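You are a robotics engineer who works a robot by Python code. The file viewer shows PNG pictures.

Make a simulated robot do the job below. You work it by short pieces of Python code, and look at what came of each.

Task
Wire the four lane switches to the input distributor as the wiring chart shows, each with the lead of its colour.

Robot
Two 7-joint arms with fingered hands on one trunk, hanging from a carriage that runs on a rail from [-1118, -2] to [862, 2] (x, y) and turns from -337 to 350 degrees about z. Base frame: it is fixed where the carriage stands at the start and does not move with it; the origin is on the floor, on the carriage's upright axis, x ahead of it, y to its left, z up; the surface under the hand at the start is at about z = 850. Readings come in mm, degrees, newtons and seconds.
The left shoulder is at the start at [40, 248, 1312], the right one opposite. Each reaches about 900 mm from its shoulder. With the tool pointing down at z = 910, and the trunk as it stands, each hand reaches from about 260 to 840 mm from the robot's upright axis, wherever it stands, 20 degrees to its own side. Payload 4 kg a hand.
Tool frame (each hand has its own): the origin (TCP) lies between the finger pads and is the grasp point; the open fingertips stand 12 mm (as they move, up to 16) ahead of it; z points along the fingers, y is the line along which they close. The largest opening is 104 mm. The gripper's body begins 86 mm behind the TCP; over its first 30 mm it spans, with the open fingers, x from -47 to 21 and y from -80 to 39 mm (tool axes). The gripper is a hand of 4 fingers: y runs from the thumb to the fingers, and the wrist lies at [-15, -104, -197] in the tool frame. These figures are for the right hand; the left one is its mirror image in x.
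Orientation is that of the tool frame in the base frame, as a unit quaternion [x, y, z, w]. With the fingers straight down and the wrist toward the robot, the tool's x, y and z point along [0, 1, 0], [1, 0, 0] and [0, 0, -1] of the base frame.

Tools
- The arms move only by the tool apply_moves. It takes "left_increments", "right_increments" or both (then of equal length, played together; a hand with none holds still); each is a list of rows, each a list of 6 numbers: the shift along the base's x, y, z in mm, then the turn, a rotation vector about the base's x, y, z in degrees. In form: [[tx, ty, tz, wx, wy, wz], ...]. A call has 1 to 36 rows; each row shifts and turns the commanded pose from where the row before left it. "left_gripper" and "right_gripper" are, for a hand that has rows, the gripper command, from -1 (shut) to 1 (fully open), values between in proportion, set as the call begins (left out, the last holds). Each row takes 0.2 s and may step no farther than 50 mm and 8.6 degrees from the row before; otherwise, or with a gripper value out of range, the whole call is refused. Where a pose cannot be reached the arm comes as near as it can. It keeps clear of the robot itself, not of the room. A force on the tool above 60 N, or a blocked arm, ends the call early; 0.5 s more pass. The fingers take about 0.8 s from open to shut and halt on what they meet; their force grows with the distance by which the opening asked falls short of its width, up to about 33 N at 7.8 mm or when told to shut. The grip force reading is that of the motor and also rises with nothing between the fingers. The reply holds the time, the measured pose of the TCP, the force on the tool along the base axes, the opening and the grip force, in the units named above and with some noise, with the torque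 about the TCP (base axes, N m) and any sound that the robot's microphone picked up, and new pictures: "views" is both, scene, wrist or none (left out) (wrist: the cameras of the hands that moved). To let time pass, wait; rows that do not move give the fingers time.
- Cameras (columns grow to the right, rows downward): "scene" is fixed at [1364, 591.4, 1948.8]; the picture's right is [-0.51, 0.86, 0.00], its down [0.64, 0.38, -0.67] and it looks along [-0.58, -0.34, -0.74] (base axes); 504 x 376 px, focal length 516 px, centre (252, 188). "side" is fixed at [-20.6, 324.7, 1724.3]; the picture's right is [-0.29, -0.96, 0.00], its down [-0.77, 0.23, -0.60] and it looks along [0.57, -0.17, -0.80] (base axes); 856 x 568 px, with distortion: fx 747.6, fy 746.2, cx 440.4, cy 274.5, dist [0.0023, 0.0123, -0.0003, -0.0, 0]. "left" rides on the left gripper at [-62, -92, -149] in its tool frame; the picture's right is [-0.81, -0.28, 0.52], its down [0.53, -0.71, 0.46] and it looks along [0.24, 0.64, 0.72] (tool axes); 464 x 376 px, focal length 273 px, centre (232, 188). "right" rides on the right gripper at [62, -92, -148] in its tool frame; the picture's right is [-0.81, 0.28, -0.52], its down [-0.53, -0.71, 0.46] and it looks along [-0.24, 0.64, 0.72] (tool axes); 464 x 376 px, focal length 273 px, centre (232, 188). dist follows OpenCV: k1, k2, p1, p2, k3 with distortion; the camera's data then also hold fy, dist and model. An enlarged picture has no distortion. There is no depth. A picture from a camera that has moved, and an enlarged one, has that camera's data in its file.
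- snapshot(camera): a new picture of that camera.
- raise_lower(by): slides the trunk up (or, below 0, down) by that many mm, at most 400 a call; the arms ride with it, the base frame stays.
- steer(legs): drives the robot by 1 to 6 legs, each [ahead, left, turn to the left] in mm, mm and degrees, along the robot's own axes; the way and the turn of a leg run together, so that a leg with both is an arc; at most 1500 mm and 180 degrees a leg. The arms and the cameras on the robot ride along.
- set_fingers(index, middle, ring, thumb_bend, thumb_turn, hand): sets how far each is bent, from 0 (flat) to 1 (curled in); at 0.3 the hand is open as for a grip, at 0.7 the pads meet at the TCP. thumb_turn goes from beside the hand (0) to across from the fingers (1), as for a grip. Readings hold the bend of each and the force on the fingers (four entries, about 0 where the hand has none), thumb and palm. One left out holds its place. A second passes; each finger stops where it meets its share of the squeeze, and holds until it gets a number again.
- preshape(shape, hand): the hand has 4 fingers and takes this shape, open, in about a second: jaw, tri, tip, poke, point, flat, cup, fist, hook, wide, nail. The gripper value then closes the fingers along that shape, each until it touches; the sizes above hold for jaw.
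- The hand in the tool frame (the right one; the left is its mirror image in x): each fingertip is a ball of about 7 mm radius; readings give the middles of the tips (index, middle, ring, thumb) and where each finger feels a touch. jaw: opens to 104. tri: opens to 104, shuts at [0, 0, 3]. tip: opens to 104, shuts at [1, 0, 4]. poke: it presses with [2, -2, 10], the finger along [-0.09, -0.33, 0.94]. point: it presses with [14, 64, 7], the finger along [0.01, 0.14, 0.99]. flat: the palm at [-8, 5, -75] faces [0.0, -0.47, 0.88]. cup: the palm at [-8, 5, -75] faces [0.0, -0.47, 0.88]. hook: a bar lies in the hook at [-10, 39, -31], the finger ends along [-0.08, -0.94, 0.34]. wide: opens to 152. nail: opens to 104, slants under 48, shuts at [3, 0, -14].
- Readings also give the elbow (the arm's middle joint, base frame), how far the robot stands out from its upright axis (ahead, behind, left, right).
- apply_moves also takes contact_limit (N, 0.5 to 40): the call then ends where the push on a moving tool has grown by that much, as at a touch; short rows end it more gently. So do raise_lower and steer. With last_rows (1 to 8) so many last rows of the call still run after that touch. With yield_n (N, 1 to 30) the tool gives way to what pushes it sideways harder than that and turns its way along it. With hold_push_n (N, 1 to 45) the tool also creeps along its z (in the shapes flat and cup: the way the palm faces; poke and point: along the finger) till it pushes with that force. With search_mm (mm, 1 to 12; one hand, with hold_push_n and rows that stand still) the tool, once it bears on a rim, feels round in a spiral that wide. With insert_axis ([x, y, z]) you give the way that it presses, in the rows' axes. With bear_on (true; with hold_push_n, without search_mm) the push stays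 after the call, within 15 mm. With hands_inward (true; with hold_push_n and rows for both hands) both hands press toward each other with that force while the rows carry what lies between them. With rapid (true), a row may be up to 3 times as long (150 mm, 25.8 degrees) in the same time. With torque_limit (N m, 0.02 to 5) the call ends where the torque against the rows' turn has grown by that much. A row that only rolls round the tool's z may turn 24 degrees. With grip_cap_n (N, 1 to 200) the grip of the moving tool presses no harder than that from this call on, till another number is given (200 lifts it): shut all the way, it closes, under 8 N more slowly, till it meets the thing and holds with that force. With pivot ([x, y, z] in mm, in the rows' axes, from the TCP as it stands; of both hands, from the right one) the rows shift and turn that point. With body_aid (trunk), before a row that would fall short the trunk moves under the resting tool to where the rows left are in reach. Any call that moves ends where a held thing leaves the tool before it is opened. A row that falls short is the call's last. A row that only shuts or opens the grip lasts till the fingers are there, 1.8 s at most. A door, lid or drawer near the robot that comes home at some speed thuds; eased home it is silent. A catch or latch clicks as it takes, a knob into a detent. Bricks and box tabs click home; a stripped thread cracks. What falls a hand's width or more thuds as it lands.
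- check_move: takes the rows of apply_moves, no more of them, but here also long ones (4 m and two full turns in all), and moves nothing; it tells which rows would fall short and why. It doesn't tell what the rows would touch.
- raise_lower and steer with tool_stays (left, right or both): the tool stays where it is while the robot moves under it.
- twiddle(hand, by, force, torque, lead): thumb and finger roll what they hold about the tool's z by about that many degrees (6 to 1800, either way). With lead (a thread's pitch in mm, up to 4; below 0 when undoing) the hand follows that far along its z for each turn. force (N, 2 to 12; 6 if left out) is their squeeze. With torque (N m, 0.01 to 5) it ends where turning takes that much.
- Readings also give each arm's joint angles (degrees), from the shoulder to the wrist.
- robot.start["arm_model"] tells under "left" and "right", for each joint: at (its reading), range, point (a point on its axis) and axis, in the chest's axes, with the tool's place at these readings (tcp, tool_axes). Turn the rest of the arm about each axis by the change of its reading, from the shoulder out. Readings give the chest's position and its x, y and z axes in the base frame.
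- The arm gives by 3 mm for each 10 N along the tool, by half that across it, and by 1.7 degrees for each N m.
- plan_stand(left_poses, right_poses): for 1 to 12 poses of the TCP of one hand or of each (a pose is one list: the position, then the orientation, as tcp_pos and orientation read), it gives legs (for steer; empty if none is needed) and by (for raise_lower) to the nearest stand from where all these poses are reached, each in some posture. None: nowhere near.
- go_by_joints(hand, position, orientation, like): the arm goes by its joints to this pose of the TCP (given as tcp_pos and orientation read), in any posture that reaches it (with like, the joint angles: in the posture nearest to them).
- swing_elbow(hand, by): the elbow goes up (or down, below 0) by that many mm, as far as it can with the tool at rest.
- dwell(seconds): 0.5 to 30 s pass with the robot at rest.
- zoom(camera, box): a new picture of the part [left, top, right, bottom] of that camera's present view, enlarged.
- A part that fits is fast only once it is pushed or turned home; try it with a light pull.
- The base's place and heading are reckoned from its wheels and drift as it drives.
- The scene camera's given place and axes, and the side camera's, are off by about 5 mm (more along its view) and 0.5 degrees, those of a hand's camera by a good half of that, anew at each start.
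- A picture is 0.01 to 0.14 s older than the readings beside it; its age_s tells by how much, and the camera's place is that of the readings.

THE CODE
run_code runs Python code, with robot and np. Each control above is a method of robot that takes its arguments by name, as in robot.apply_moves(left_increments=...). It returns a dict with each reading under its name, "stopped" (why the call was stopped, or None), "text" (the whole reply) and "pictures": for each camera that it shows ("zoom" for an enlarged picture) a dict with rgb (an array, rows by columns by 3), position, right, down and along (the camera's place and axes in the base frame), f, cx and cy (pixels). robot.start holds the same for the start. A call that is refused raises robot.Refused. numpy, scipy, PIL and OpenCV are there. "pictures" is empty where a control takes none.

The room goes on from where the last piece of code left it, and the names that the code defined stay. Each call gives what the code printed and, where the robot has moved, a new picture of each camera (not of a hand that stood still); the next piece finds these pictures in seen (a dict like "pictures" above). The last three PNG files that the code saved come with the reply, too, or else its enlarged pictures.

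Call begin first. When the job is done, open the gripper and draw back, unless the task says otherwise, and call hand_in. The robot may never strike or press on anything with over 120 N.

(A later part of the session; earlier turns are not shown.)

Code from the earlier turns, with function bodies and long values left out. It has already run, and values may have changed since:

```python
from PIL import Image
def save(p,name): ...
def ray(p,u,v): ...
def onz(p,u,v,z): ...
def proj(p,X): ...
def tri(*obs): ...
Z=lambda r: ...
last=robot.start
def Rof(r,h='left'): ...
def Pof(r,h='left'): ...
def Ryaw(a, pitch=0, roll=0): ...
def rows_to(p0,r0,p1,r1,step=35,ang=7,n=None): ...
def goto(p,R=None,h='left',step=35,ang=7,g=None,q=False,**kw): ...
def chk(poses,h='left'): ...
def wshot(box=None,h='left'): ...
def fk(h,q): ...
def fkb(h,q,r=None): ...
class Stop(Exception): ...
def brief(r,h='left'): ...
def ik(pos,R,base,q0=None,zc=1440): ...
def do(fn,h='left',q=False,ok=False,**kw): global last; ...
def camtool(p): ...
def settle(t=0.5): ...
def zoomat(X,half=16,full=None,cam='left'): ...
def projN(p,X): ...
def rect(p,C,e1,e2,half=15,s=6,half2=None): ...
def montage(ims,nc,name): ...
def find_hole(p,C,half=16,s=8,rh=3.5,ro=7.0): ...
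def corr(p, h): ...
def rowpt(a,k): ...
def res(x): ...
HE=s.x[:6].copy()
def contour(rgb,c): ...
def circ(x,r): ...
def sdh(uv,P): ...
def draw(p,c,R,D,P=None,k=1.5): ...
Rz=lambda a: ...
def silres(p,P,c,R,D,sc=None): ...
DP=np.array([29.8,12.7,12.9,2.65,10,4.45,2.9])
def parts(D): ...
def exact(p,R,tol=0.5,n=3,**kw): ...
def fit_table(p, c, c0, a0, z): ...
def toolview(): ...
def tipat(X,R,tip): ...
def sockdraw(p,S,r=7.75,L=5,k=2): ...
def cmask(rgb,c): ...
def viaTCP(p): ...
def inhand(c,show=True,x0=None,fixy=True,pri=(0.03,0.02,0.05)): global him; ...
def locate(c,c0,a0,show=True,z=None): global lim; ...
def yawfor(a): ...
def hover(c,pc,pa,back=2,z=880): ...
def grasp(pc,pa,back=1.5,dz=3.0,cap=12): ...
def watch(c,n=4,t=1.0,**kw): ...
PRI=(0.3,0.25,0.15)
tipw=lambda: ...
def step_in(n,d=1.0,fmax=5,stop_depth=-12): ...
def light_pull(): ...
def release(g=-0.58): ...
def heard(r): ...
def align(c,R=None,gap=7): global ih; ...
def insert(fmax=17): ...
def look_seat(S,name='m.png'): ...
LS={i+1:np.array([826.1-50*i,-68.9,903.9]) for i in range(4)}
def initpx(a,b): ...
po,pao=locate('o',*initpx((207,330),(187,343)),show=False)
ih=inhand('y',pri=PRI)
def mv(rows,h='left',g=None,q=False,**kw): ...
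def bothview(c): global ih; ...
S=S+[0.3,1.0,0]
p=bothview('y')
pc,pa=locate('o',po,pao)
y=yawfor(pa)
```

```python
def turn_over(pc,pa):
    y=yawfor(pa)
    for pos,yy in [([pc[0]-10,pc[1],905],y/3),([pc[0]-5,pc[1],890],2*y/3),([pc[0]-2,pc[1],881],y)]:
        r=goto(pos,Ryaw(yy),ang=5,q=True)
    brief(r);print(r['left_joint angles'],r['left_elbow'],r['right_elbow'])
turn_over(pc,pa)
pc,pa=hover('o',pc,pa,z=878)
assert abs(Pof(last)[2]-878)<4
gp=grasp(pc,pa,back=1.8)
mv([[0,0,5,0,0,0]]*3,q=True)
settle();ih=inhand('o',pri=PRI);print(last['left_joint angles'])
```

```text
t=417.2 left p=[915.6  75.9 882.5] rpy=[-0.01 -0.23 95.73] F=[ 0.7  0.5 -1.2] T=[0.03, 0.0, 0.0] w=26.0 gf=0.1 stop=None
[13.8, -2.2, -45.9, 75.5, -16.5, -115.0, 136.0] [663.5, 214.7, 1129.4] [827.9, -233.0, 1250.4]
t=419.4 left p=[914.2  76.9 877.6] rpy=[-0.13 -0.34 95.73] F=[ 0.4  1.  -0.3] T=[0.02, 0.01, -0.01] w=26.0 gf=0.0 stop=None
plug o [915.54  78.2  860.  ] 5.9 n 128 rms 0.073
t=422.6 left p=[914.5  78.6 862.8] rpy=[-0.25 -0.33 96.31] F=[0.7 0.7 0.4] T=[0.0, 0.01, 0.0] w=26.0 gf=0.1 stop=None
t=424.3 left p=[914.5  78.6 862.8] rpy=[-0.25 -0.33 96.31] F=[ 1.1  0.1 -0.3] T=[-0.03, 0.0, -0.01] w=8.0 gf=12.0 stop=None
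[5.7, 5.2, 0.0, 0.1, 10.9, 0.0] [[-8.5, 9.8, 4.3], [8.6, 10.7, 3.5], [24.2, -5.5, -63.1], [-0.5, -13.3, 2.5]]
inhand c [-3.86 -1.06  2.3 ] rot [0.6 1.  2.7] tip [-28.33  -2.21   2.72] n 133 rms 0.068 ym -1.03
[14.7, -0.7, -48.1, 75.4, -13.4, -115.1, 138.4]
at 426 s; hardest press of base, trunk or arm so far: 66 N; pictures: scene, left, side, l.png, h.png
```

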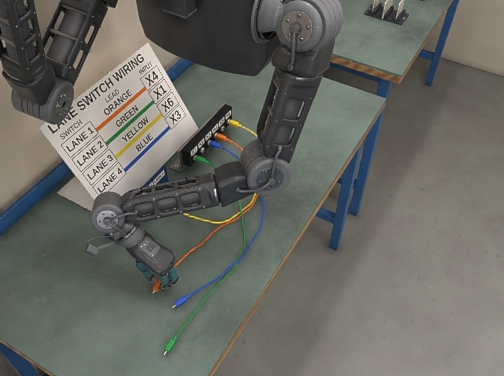

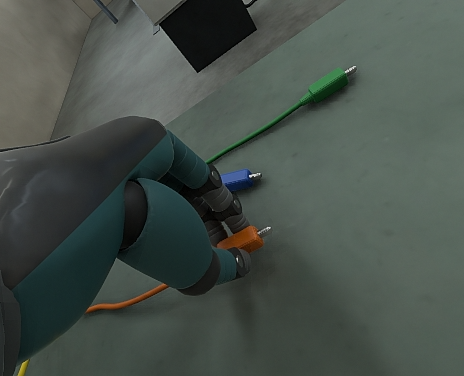

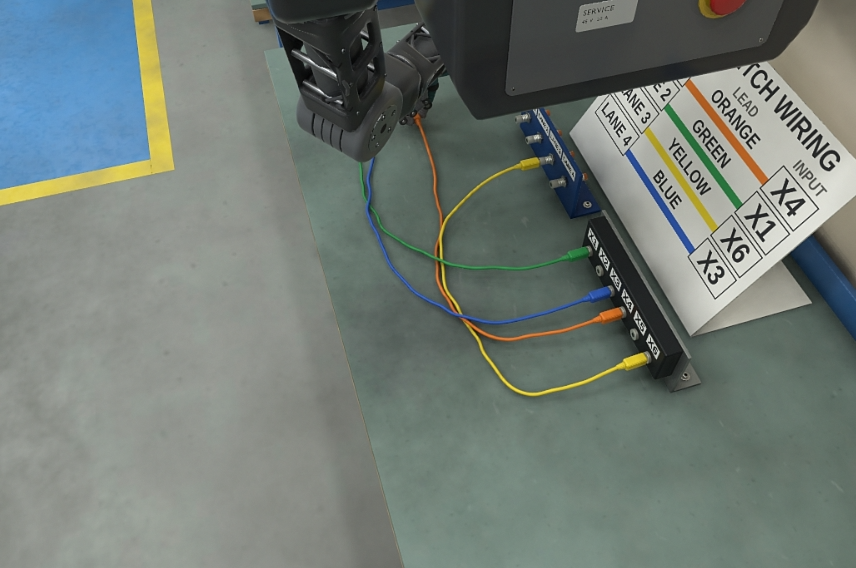

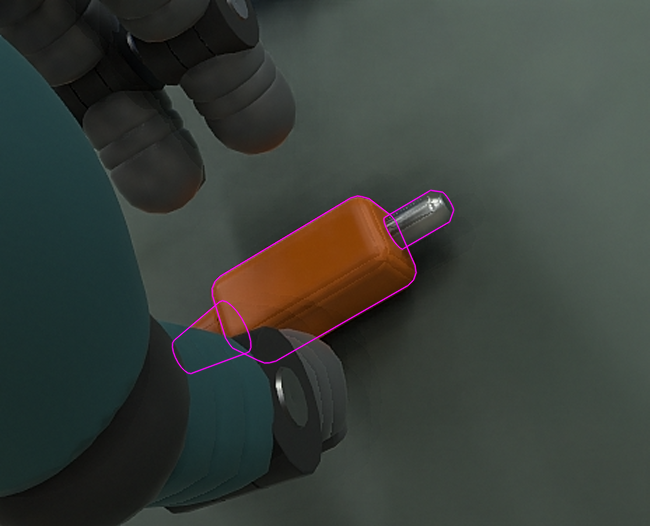

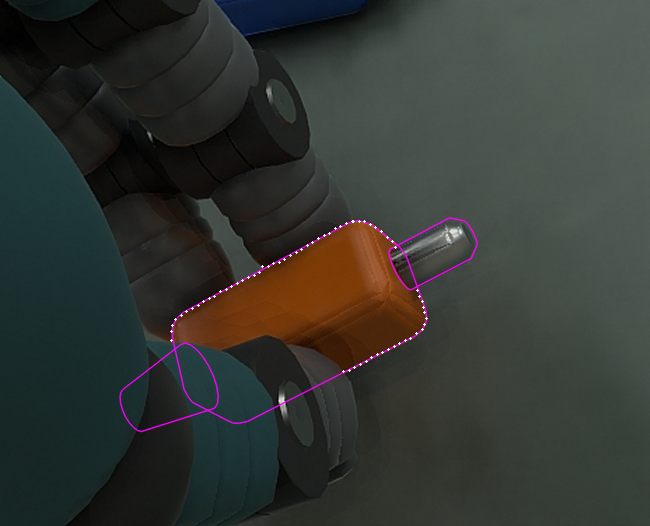

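```python
S=LS[1]+[0.2,0.6,0]
goto([895,50,890],Ryaw(60),step=15,ang=5,q=True)
goto([850,15,907],Ryaw(15),step=15,ang=5,q=True)
goto(tipat(S+[0,25,0],Ryaw(2),ih[2]),Ryaw(2),step=15,ang=5,q=True)
settle();brief(last)
align('o',Ryaw(2),gap=6)
p=bothview('o')
```

```text
t=431.6 left p=[828.  -14.8 904.7] rpy=[-0.08  0.24  2.27] F=[ 0.8 -0.2 -0.2] T=[-0.02, -0.03, 0.0] w=8.3 gf=11.7 stop=None
inhand c [-3.75 -1.02  2.31] rot [-0.23  0.69  2.7 ] tip [-28.22  -2.17   2.61] n 130 rms 0.061 ym -1.03
t=434.7 left p=[826.9 -34.1 906.5] rpy=[ 0.32 -0.17  2.27] F=[-0.4 -0.2  1. ] T=[-0.02, -0.03, -0.01] w=8.3 gf=11.9 stop=None
tip-S [-0.44  5.93 -0.17]
inhand c [-3.85 -0.83  2.62] rot [0.06 0.79 2.07] tip [-28.33  -1.72   2.95] n 120 rms 0.058 ym -0.83
tip-S [ 0.01  5.84 -0.51]
at 435 s; hardest press of base, trunk or arm so far: 66 N; pictures: scene, left, side, h.png, m.png
```

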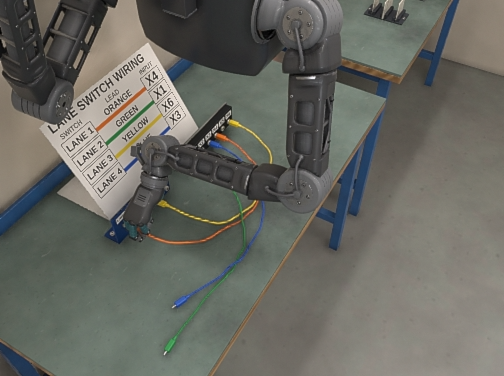

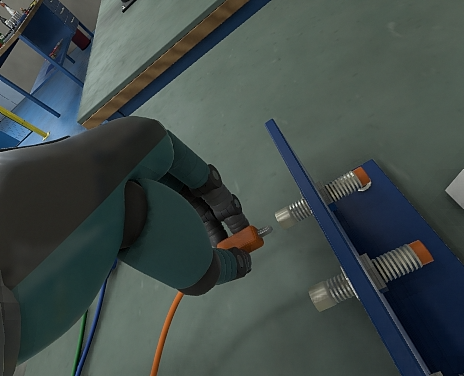

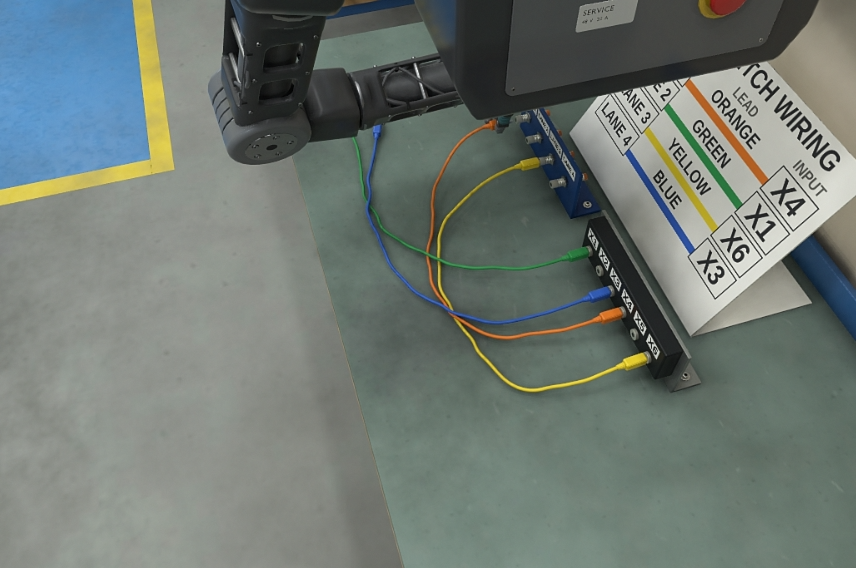

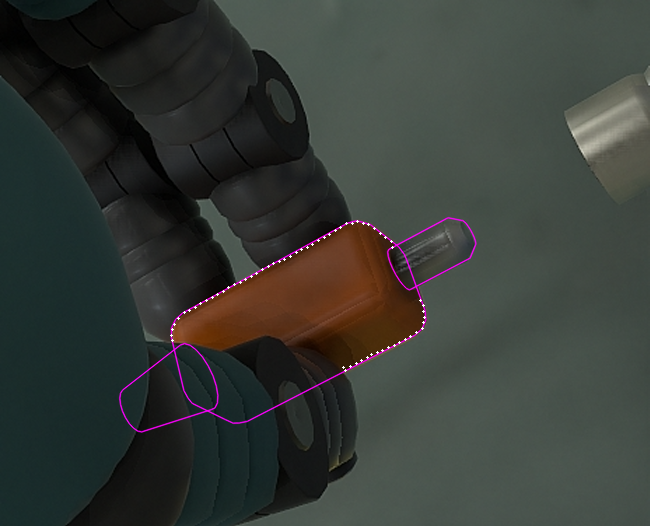

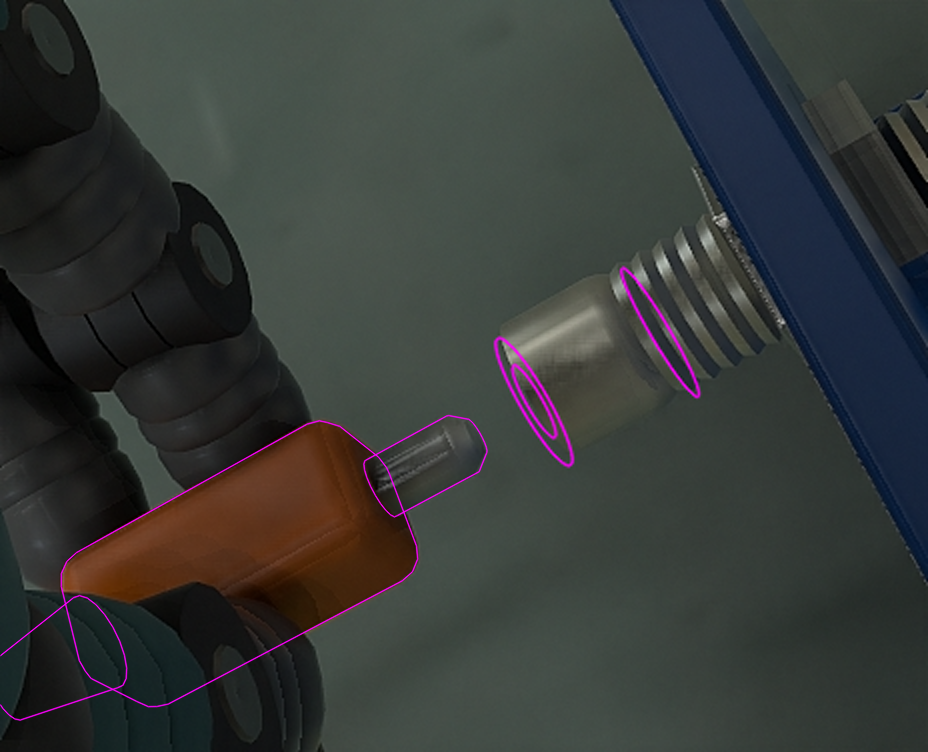

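```python
S=S+[0.5,-0.5,0]
mv([[0.5,0,0.3,0,0,0]],q=True)
ok=insert()
if ok:
    light_pull();release();look_seat(S)
    goto([885,150,930],Ryaw(0),g=-0.5,q=True);settle()
    pc,pa=locate('b',np.array([920,142,860.]),-18)
```

```text
tip-S [ 0.91  4.34 -0.11] F [ 0.4 -0.6 -0.1] ff [6.9, 4.5] 11.5 []
 tip-S [-0.49  3.04 -1.51] F [ 0.5 -0.3 -0.2] ff [7.1, 4.5] 11.4 []
 tip-S [ 0.01  1.24 -0.51] F [ 0.8 -0.5  0.4] ff [7.0, 4.6] 11.5 []
 tip-S [ 0.31  0.04 -1.31] F [-0.6  1.6  0. ] ff [6.8, 4.6] 11.7 []
 tip-S [ 0.51 -1.26 -1.91] F [-0.9  2.2 -1.2] ff [6.8, 4.8] 11.8 []
 tip-S [ 1.11 -2.46 -0.71] F [-0.6  3.9  0. ] ff [6.7, 5.0] 11.9 []
 tip-S [ 1.29 -2.55 -0.69] F [0.2 4.5 0.4] ff [7.0, 4.9] 11.6 []
 tip-S [ 1.19 -3.65 -0.79] F [0.  5.9 0.4] ff [6.9, 5.3] 11.9 []
 tip-S [ 0.49 -4.34 -2.23] F [-0.7  6.   0.5] ff [6.8, 5.4] 12.1 []
 tip-S [ 0.79 -4.84 -2.11] F [-0.4  6.8  0.7] ff [6.7, 5.6] 12.2 []
 tip-S [ 0.59 -6.34 -1.57] F [1.1 7.4 0.1] ff [7.0, 5.6] 12.2 []
 tip-S [ 2.07 -8.03 -1.45] F [ 0.5 10.1  0.7] ff [6.2, 5.8] 11.9 []
 tip-S [ 1.68 -8.33 -1.4 ] F [ 0.3 10.9  1. ] ff [6.5, 5.4] 11.8 []
 tip-S [  0.79 -10.13  -0.99] F [-0.8  8.8  0.6] ff [6.5, 4.6] 11.7 ['heard: snap']
 home [ -0.43 -11.04  -0.41] [-1.7, 9.3, 1.3] []
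  pull: tip-S [-0.01 -9.05 -1.19] F [0.16 3.17 0.36] []
  pull: tip-S [-0.19 -9.26 -0.31] F [-0.27  0.44 -1.62] []
  pull: tip-S [-0.19 -9.36 -0.31] F [-0.43  0.84 -1.98] []
  pull: tip-S [-0.18 -8.76 -0.38] F [-0.78 -1.44 -1.35] []
  pull: tip-S [-0.28 -9.16 -0.08] F [-0.3  -2.63 -2.1 ] []
t=454.4 left p=[827.4 -49.7 907.3] rpy=[ 0.32 -0.17  2.43] F=[0.6 0.1 0.2] T=[0.01, 0.02, 0.01] w=19.8 gf=0.0 stop=None
[0.0, 0.0, 0.0, 0.0, 0.0, 0.0] [[-9.1, 18.3, 3.8], [9.2, 19.2, 4.1], [25.3, -6.4, -56.1], [-0.6, -19.0, 3.0]]
t=455.9 left p=[828.1 -46.7 927. ] rpy=[ 0.32 -0.17  2.43] F=[-0.4  0.2  0.3] T=[-0.02, 0.02, 0.01] w=19.8 gf=0.0 stop=None
t=457.0 left p=[828.3 -24.9 956.8] rpy=[ 0.24 -0.25  2.43] F=[ 0.1 -0.3  0.8] T=[-0.01, 0.05, 0.03] w=19.8 gf=0.0 stop=None
plug b [919.06 142.53 860.  ] -19.8 n 151 rms 0.073
at 461 s; hardest press of base, trunk or arm so far: 66 N; pictures: scene, left, side, m.png, l.png
```

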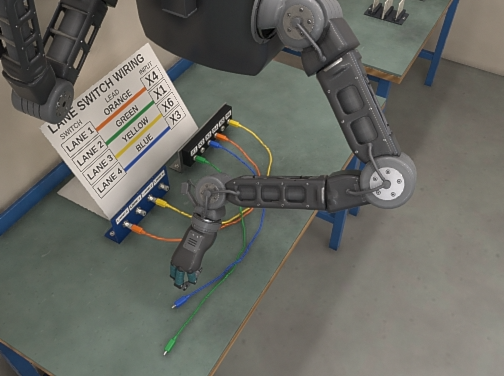

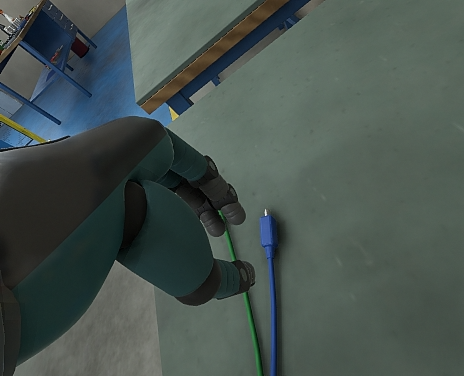

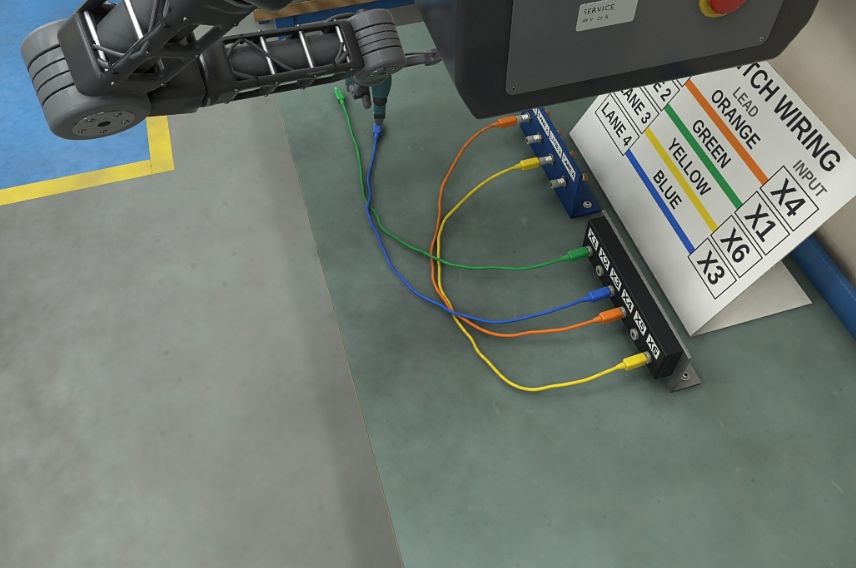

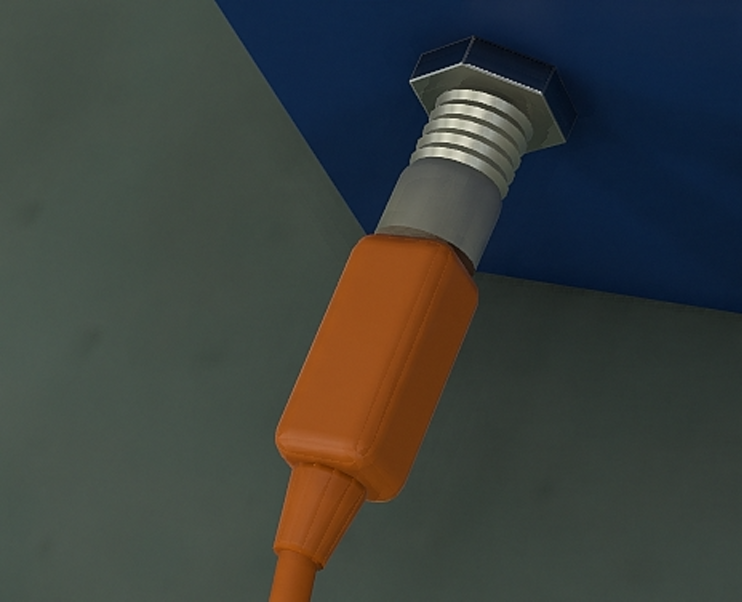

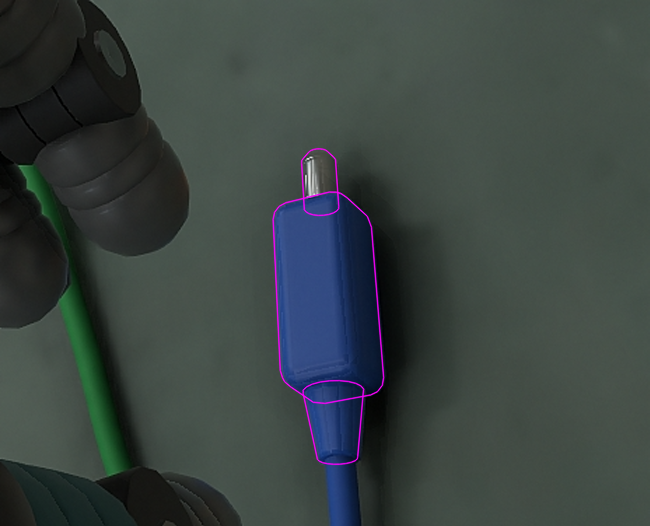

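```python
fp=corr(wshot(),HE);print('green cord',[onz(fp,*u,855.5) for u in[(232,245),(237,260),(247,296)]])
turn_over(pc,pa)
pc,pa=hover('b',pc,pa,z=878)
assert abs(Pof(last)[2]-878)<4
gp=grasp(pc,pa,back=1.0)
mv([[0,0,5,0,0,0]]*3,q=True)
settle();ih=inhand('b',pri=PRI);print(last['left_joint angles'])
```

```text
green cord [array([930.19, 183.65, 855.5 ]), array([912.99, 183.6 , 855.5 ]), array([877.75, 185.33, 855.5 ])]
t=465.6 left p=[917.4 143.3 880.7] rpy=[-0.06  0.34 70.19] F=[ 0.5 -0.2  0.2] T=[-0.05, 0.01, 0.02] w=22.9 gf=0.1 stop=None
[17.7, 20.9, -61.8, 93.0, -3.7, -106.3, 125.7] [675.3, 338.4, 1143.7] [828.2, -232.0, 1250.3]
t=467.6 left p=[916.7 142.2 878.9] rpy=[-0.06  0.34 70.19] F=[-0.4  0.7 -0.3] T=[-0.01, -0.01, -0.02] w=22.9 gf=0.0 stop=None
plug b [919.47 143.76 860.  ] -19.4 n 107 rms 0.126
t=470.9 left p=[918.2 145.  863.6] rpy=[ 0.47 -0.04 70.77] F=[ 0.8 -0.9 -0.2] T=[-0.03, 0.02, -0.01] w=22.9 gf=0.0 stop=None
t=472.7 left p=[918.5 145.4 863.4] rpy=[ 0.49 -0.15 70.77] F=[ 0.5 -0.4  0.9] T=[0.03, -0.01, -0.02] w=8.6 gf=11.9 stop=None
[5.7, 5.1, 0.0, 0.1, 10.6, 0.0] [[-8.8, 10.4, 3.9], [7.4, 11.1, 3.7], [24.7, -6.1, -64.1], [0.7, -12.2, 2.4]]
inhand c [-2.41 -0.74  4.16] rot [0.57 0.74 2.63] tip [-26.88  -1.87   4.47] n 134 rms 0.095 ym -0.72
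[17.5, 20.3, -61.3, 91.9, -4.2, -106.3, 125.4]
at 474 s; hardest press of base, trunk or arm so far: 66 N; pictures: scene, left, side, l.png, h.png
```

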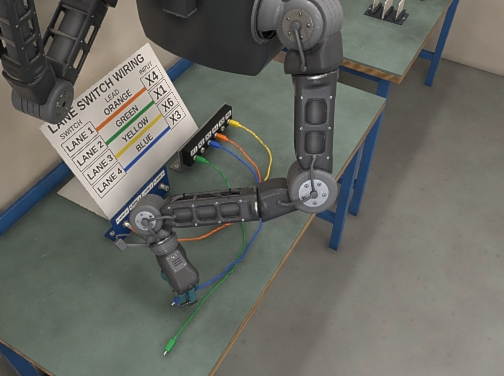

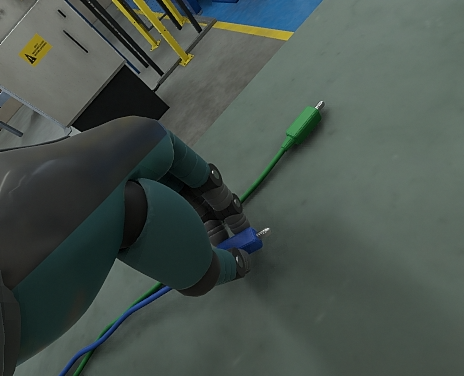

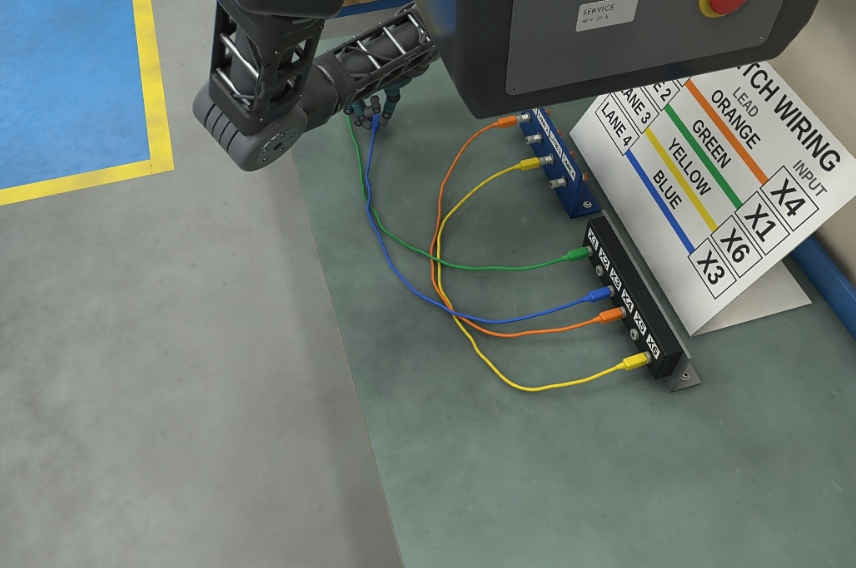

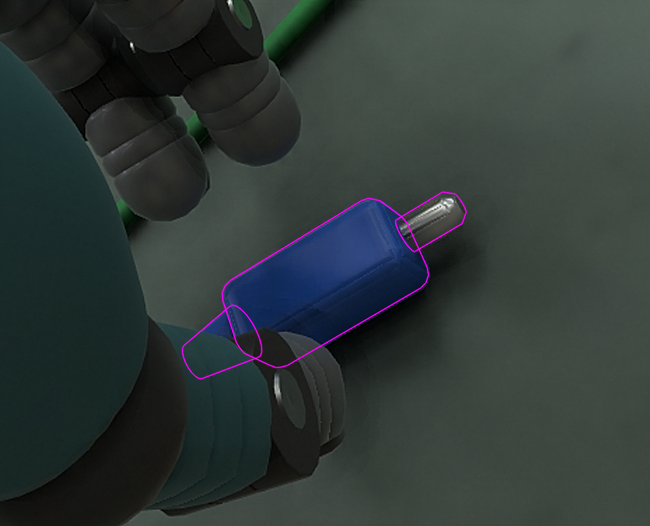

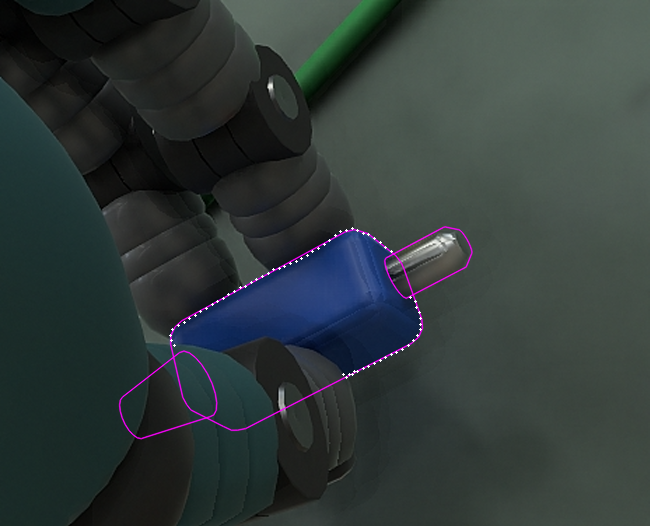

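```python
S=LS[4]+[0.3,0.7,0]
goto([900,115,920],Ryaw(55),step=15,ang=5,q=True)
goto([820,40,940],Ryaw(25),step=15,ang=5,q=True)
goto([690,-5,940],Ryaw(2),step=15,ang=5,q=True)
goto(tipat(S+[0,25,18],Ryaw(2),ih[2]),Ryaw(2),step=10,ang=5,q=True)
goto(tipat(S+[0,25,0],Ryaw(2),ih[2]),Ryaw(2),step=6,ang=5,q=True)
settle();brief(last)
align('b',Ryaw(2),gap=6)
p=bothview('b')
```

```text
t=482.3 left p=[676.9 -14.1 910. ] rpy=[0.   0.   1.62] F=[ 0.5 -0.8 -0.4] T=[0.01, 0.01, 0.01] w=8.5 gf=11.9 stop=None
inhand c [-2.31 -0.72  4.37] rot [-0.18  0.92  2.49] tip [-26.78  -1.79   4.77] n 126 rms 0.089 ym -0.72
t=484.2 left p=[677.8 -35.  908.3] rpy=[-0.08 -0.08  2.11] F=[ 1.2 -0.4 -1.1] T=[0.0, -0.01, -0.01] w=8.5 gf=11.7 stop=None
tip-S [ 0.61  6.36 -0.33]
inhand c [-2.28 -0.72  4.44] rot [-0.23  0.93  2.27] tip [-26.75  -1.69   4.84] n 124 rms 0.097 ym -0.72
tip-S [ 0.7  6.4 -0.4]
at 484 s; hardest press of base, trunk or arm so far: 66 N; pictures: scene, left, side, h.png, m.png
```

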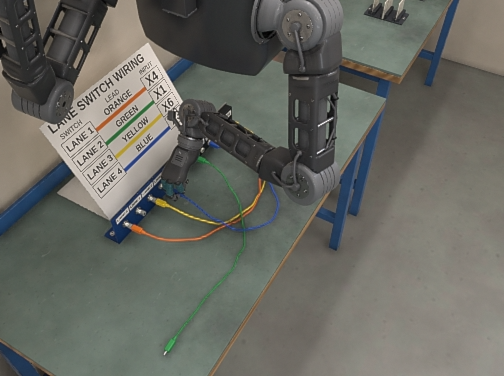

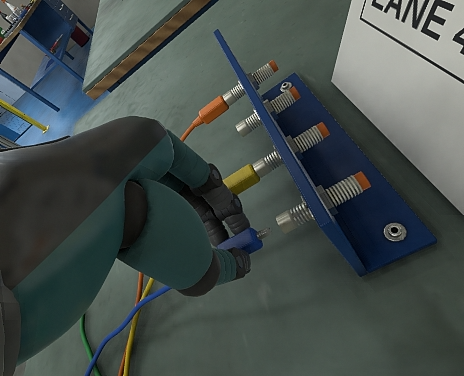

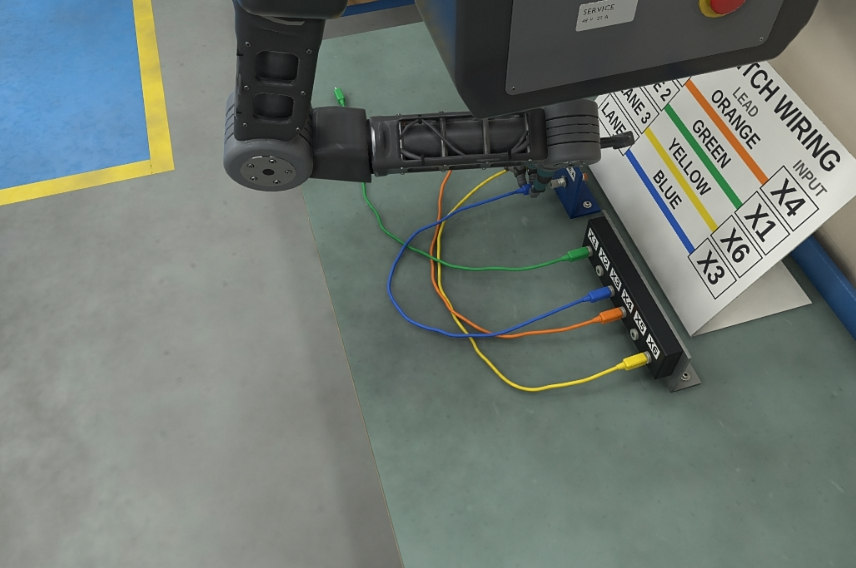

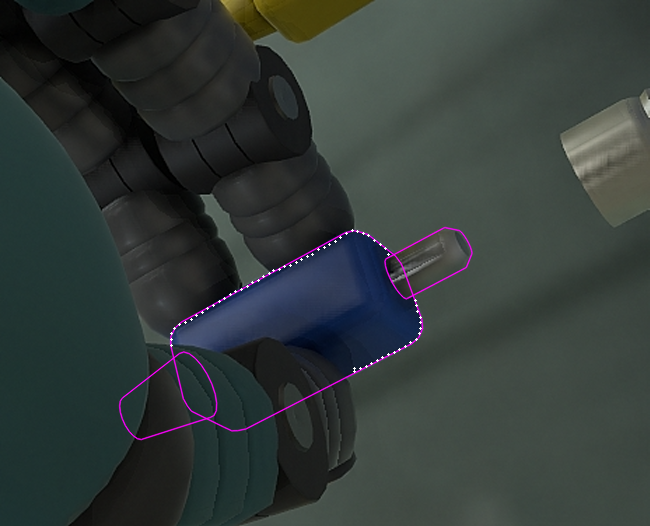

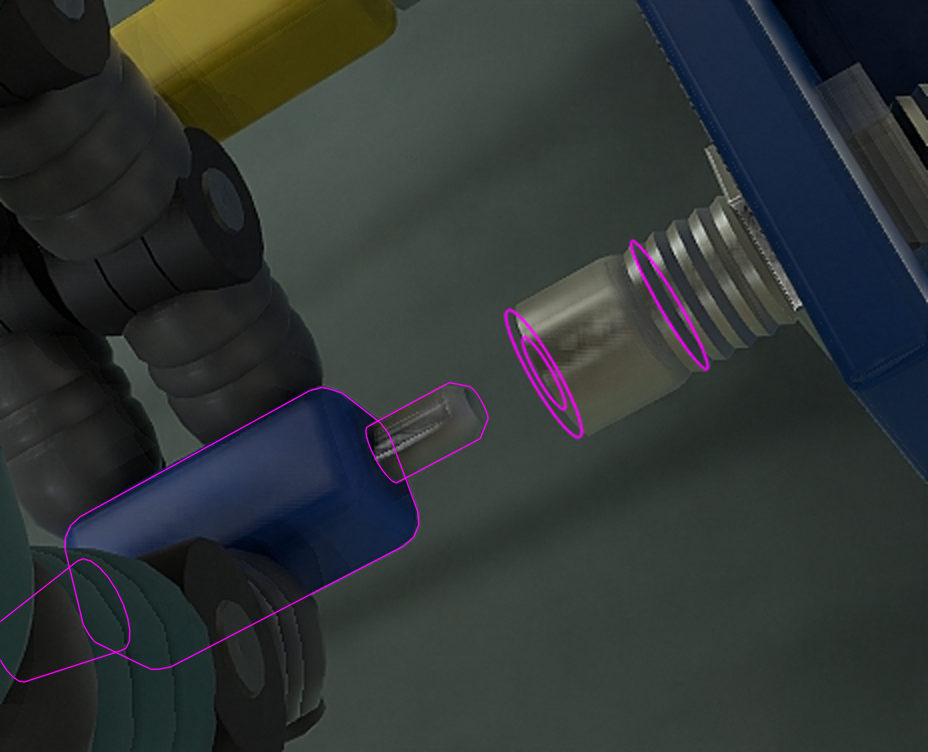

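```python
S=S+[0,-0.6,0]
ok=insert()
if ok:
    light_pull();release(-0.6);look_seat(S)
    goto([800,120,965],Ryaw(0),g=-0.47,q=True)
    goto([980,195,930],Ryaw(0),q=True);settle()
    pc,pa=locate('g',np.array([1015,186,860.]),3)
    y=yawfor(pa);print(y)
    chk([([pc[0]-5,pc[1],900],Ryaw(y/2)),([pc[0]-2,pc[1],880],Ryaw(y)),([pc[0]-2,pc[1],863],Ryaw(y))])
```

```text
tip-S [ 1.1  3.7 -0.9] F [ 0.6 -0.4  0.6] ff [5.7, 5.0] 10.6 []
 tip-S [0.3 2.7 0.4] F [-0.3 -0.8 -0.1] ff [5.7, 5.0] 10.5 []
 tip-S [ 0.5  0.8 -0.6] F [-0.2 -0.3 -1.2] ff [5.7, 5.0] 10.5 []
 tip-S [ 0.49  0.4  -0.1 ] F [ 0.7  0.1 -2.2] ff [6.5, 4.5] 10.0 []
 tip-S [ 1.19 -0.8   0.26] F [ 0.3  1.8 -0.9] ff [6.5, 4.7] 10.2 []
 tip-S [-0.01 -2.   -0.64] F [ 1.1  2.6 -1.1] ff [7.1, 4.3] 10.2 []
 tip-S [ 1.4  -2.89  1.22] F [2.3 3.8 0.4] ff [7.2, 4.3] 10.1 []
 tip-S [ 1.11 -4.28 -0.52] F [1.3 5.5 0.5] ff [7.0, 4.5] 10.2 []
 tip-S [ 1.48 -4.29  0.08] F [ 2.   6.7 -0.6] ff [7.1, 4.7] 10.0 []
 tip-S [ 1.58 -4.79 -0.32] F [1.7 7.4 0.3] ff [7.2, 4.5] 10.0 []
 tip-S [ 0.68 -6.87 -0.49] F [1.8 9.2 1. ] ff [7.5, 4.4] 10.1 []
 tip-S [ 0.55 -7.27 -0.93] F [ 1.4 10.   1.5] ff [7.6, 4.0] 10.1 []
 tip-S [ 1.56 -7.56 -0.37] F [ 1.3 11.3  0.7] ff [7.7, 4.2] 11.0 []
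 tip-S [ 1.56 -7.86  0.03] F [ 0.9 12.9  1.5] ff [7.9, 4.1] 10.9 []
 tip-S [ 1.48 -8.46 -1.37] F [ 0.4 12.3  0.9] ff [8.1, 3.9] 11.2 []
 tip-S [  0.78 -10.16  -1.17] F [ 0.9 13.6  1.3] ff [8.3, 4.1] 11.2 []
 tip-S [  0.29 -11.56  -0.33] F [ 2.2 11.6  0.6] ff [8.7, 3.5] 11.0 []
 tip-S [  1.49 -15.96  -1.73] F [ 0.7 12.3  1.3] ff [8.3, 3.4] 11.0 ['heard: snap']
 home [  0.59 -15.46  -1.43] [1.9, 12.3, 0.8] []
  pull: tip-S [  0.5  -14.69   0.02] F [ 1.8   3.94 -1.63] []
  pull: tip-S [  0.49 -14.7    0.16] F [ 1.14  2.8  -1.61] []
  pull: tip-S [  0.2 -14.6   0.4] F [ 1.61  1.51 -2.82] []
  pull: tip-S [  0.2 -14.2   0.5] F [ 1.41 -1.1  -3.55] []
  pull: tip-S [  0.09 -14.21   0.54] F [ 1.44 -2.05 -3.69] []
t=506.7 left p=[676.2 -57.6 907.3] rpy=[-0.16  0.    2.11] F=[ 0.   0.5 -0.4] T=[0.01, 0.0, 0.02] w=20.6 gf=0.1 stop=None
[0.1, 0.0, 0.0, 0.1, 0.1, 0.0] [[-8.7, 16.8, 4.1], [7.6, 18.1, 3.4], [25.0, -6.5, -56.3], [0.0, -18.7, 2.1]]
t=508.3 left p=[677.  -55.2 928.9] rpy=[-0.16  0.    2.11] F=[-0.4 -0.3  0.2] T=[-0.02, 0.0, 0.01] w=20.6 gf=0.1 stop=None
t=509.4 left p=[677.8 -31.4 959. ] rpy=[-0.24  0.09  2.11] F=[ 0.3 -0.6 -0.4] T=[-0.01, -0.01, -0.03] w=20.6 gf=0.1 stop=None
plug g [1022.22  185.51  860.  ] 2.4 n 183 rms 0.056
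92.38480139680564
every row is in reach
left fingertips at the last pose, as now bent (base frame): [[1028.0, 206.0, 859.0], [1011.0, 206.0, 859.0], [996.0, 177.0, 919.0], [1021.0, 163.0, 860.0]]
at 516 s; hardest press of base, trunk or arm so far: 66 N; pictures: scene, left, side, m.png, l.png
```

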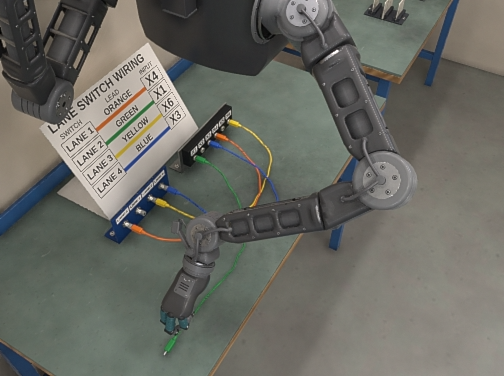

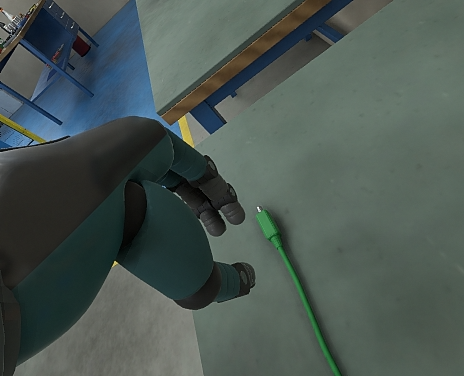

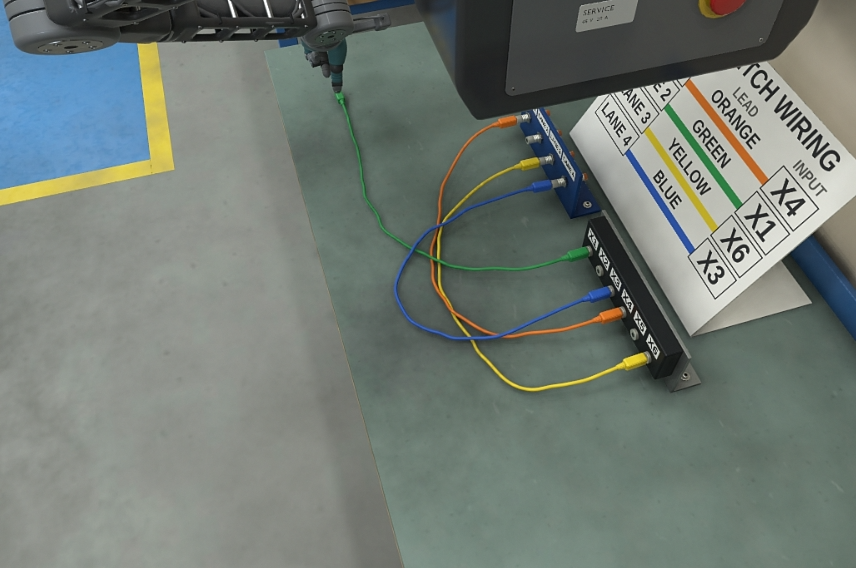

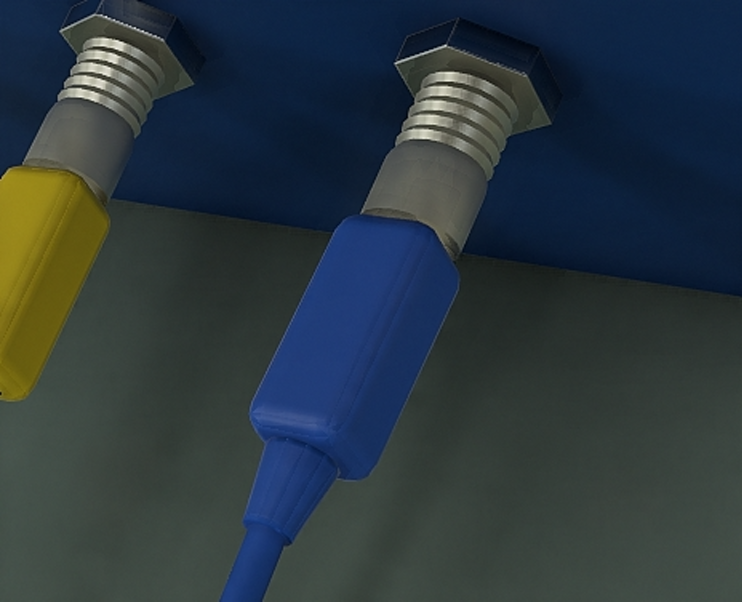

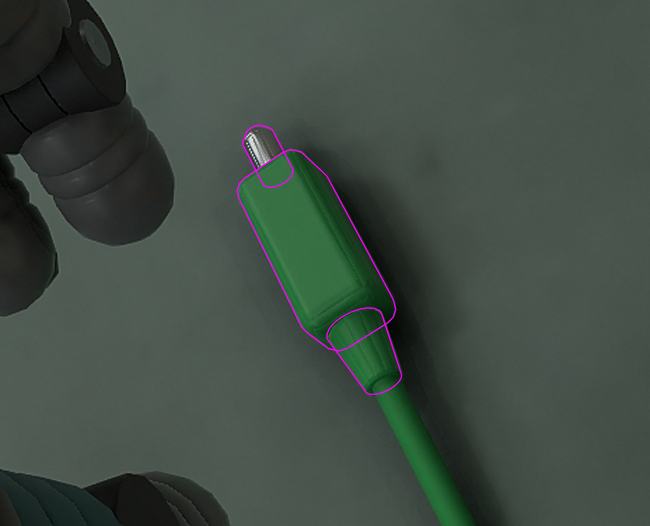

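```python
turn_over(pc,pa)
pc,pa=hover('g',pc,pa,z=878)
assert abs(Pof(last)[2]-878)<4
gp=grasp(pc,pa,back=1.0,dz=2.6,cap=13.5)
mv([[0,0,5,0,0,0]]*3,q=True)
settle();ih=inhand('g',pri=PRI);print(last['left_joint angles'])
```

```text
t=521.6 left p=[1018.6  184.1  880.4] rpy=[-0.34  0.24 92.06] F=[0.3 1.4 0.6] T=[-0.01, 0.04, -0.04] w=26.6 gf=0.0 stop=None
[38.5, 17.1, -69.1, 68.2, 20.5, -103.1, 141.4] [773.3, 315.1, 1194.7] [828.2, -227.8, 1251.6]
t=523.5 left p=[1020.1  185.4  878.4] rpy=[-0.01 -0.23 92.52] F=[ 0.5 -0.6  0.1] T=[0.01, 0.01, 0.01] w=26.6 gf=0.1 stop=None
plug g [1019.82  186.22  860.  ] 2.8 n 126 rms 0.07
t=525.7 left p=[1018.5  186.   862.5] rpy=[-0.12 -0.23 93.09] F=[0.6 0.6 0.2] T=[0.03, 0.0, 0.06] w=26.7 gf=0.2 stop=None
t=527.7 left p=[1018.6  186.1  862.6] rpy=[-0.12 -0.23 93.09] F=[-0.4  0.1  0.5] T=[-0.03, -0.04, -0.01] w=9.5 gf=13.5 stop=None
[6.2, 5.3, 0.1, 0.0, 11.3, 0.1] [[-8.4, 9.5, 4.2], [8.9, 9.7, 4.5], [24.9, -5.4, -63.9], [0.0, -13.4, 2.3]]
inhand c [-1.95 -1.92  1.96] rot [0.49 0.86 1.45] tip [-26.44  -2.54   2.33] n 127 rms 0.072 ym -1.9
[38.2, 16.4, -68.5, 66.7, 20.0, -103.1, 141.5]
at 529 s; hardest press of base, trunk or arm so far: 66 N; pictures: scene, left, side, l.png, h.png
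```

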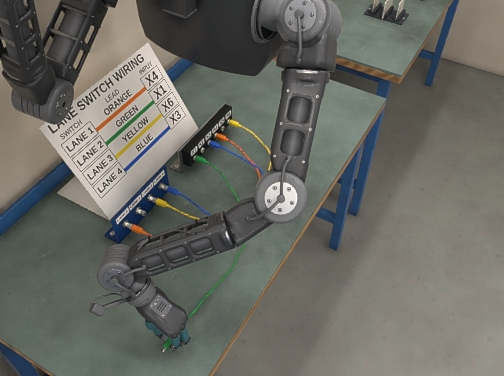

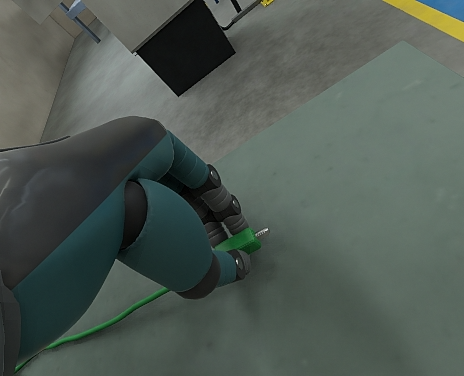

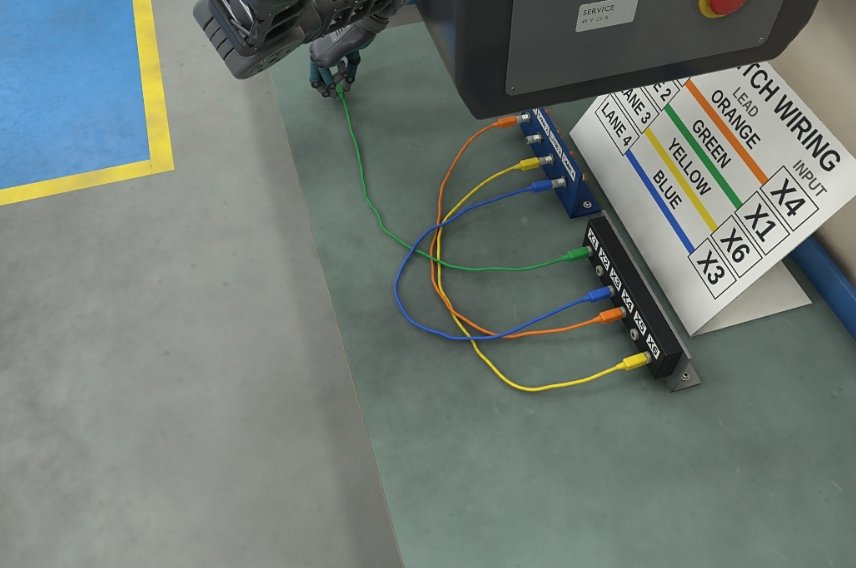

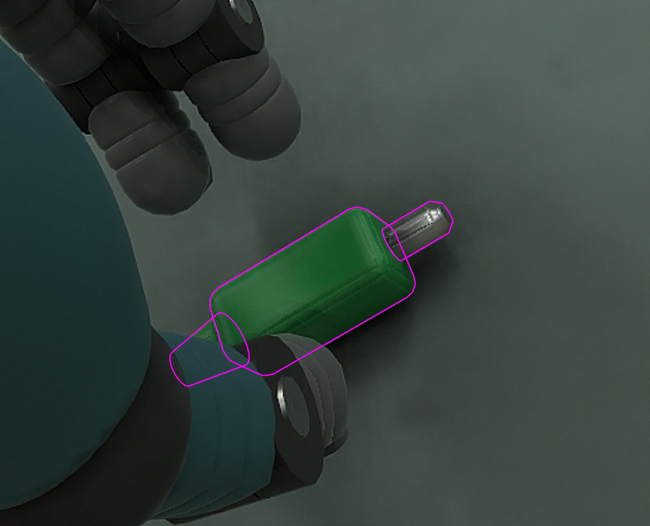

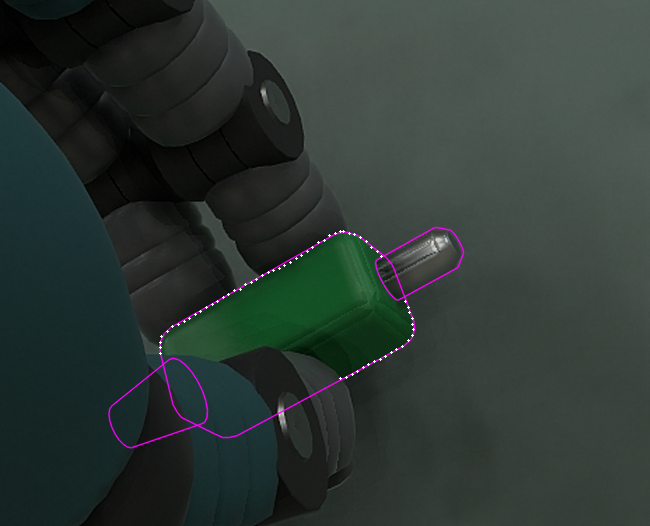

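```python
S=LS[2]+[0.3,0.4,0]
goto([985,130,915],Ryaw(60),step=15,ang=5,q=True)
goto([890,45,940],Ryaw(25),step=15,ang=5,q=True)
goto([790,-5,940],Ryaw(1.5),step=15,ang=5,q=True)
goto(tipat(S+[0,25,20],Ryaw(1.5),ih[2]),Ryaw(1.5),step=10,ang=5,q=True)
goto(tipat(S+[0,25,0],Ryaw(1.5),ih[2]),Ryaw(1.5),step=6,ang=5,q=True)
settle();brief(last)
align('g',Ryaw(1.5),gap=6)
p=bothview('g')
```

```text
t=537.9 left p=[778.6 -16.2 906. ] rpy=[0.   0.16 1.54] F=[-0.3  0.1 -0.2] T=[0.01, -0.02, 0.02] w=9.0 gf=13.6 stop=None
inhand c [-1.64 -1.56  3.22] rot [0.22 0.72 2.2 ] tip [-26.12  -2.51   3.52] n 131 rms 0.06 ym -1.55
t=541.0 left p=[778.3 -37.  907.8] rpy=[ 0.16 -0.16  0.97] F=[ 0.2 -0.3  0.7] T=[0.02, 0.0, 0.0] w=7.2 gf=13.4 stop=None
tip-S [-0.15  5.35  0.3 ]
inhand c [-1.76 -2.04  2.86] rot [-0.41  0.7   2.7 ] tip [-26.23  -3.19   3.16] n 133 rms 0.074 ym -2.05
tip-S [-0.83  5.23  0.65]
at 541 s; hardest press of base, trunk or arm so far: 66 N; pictures: scene, left, side, h.png, m.png
```

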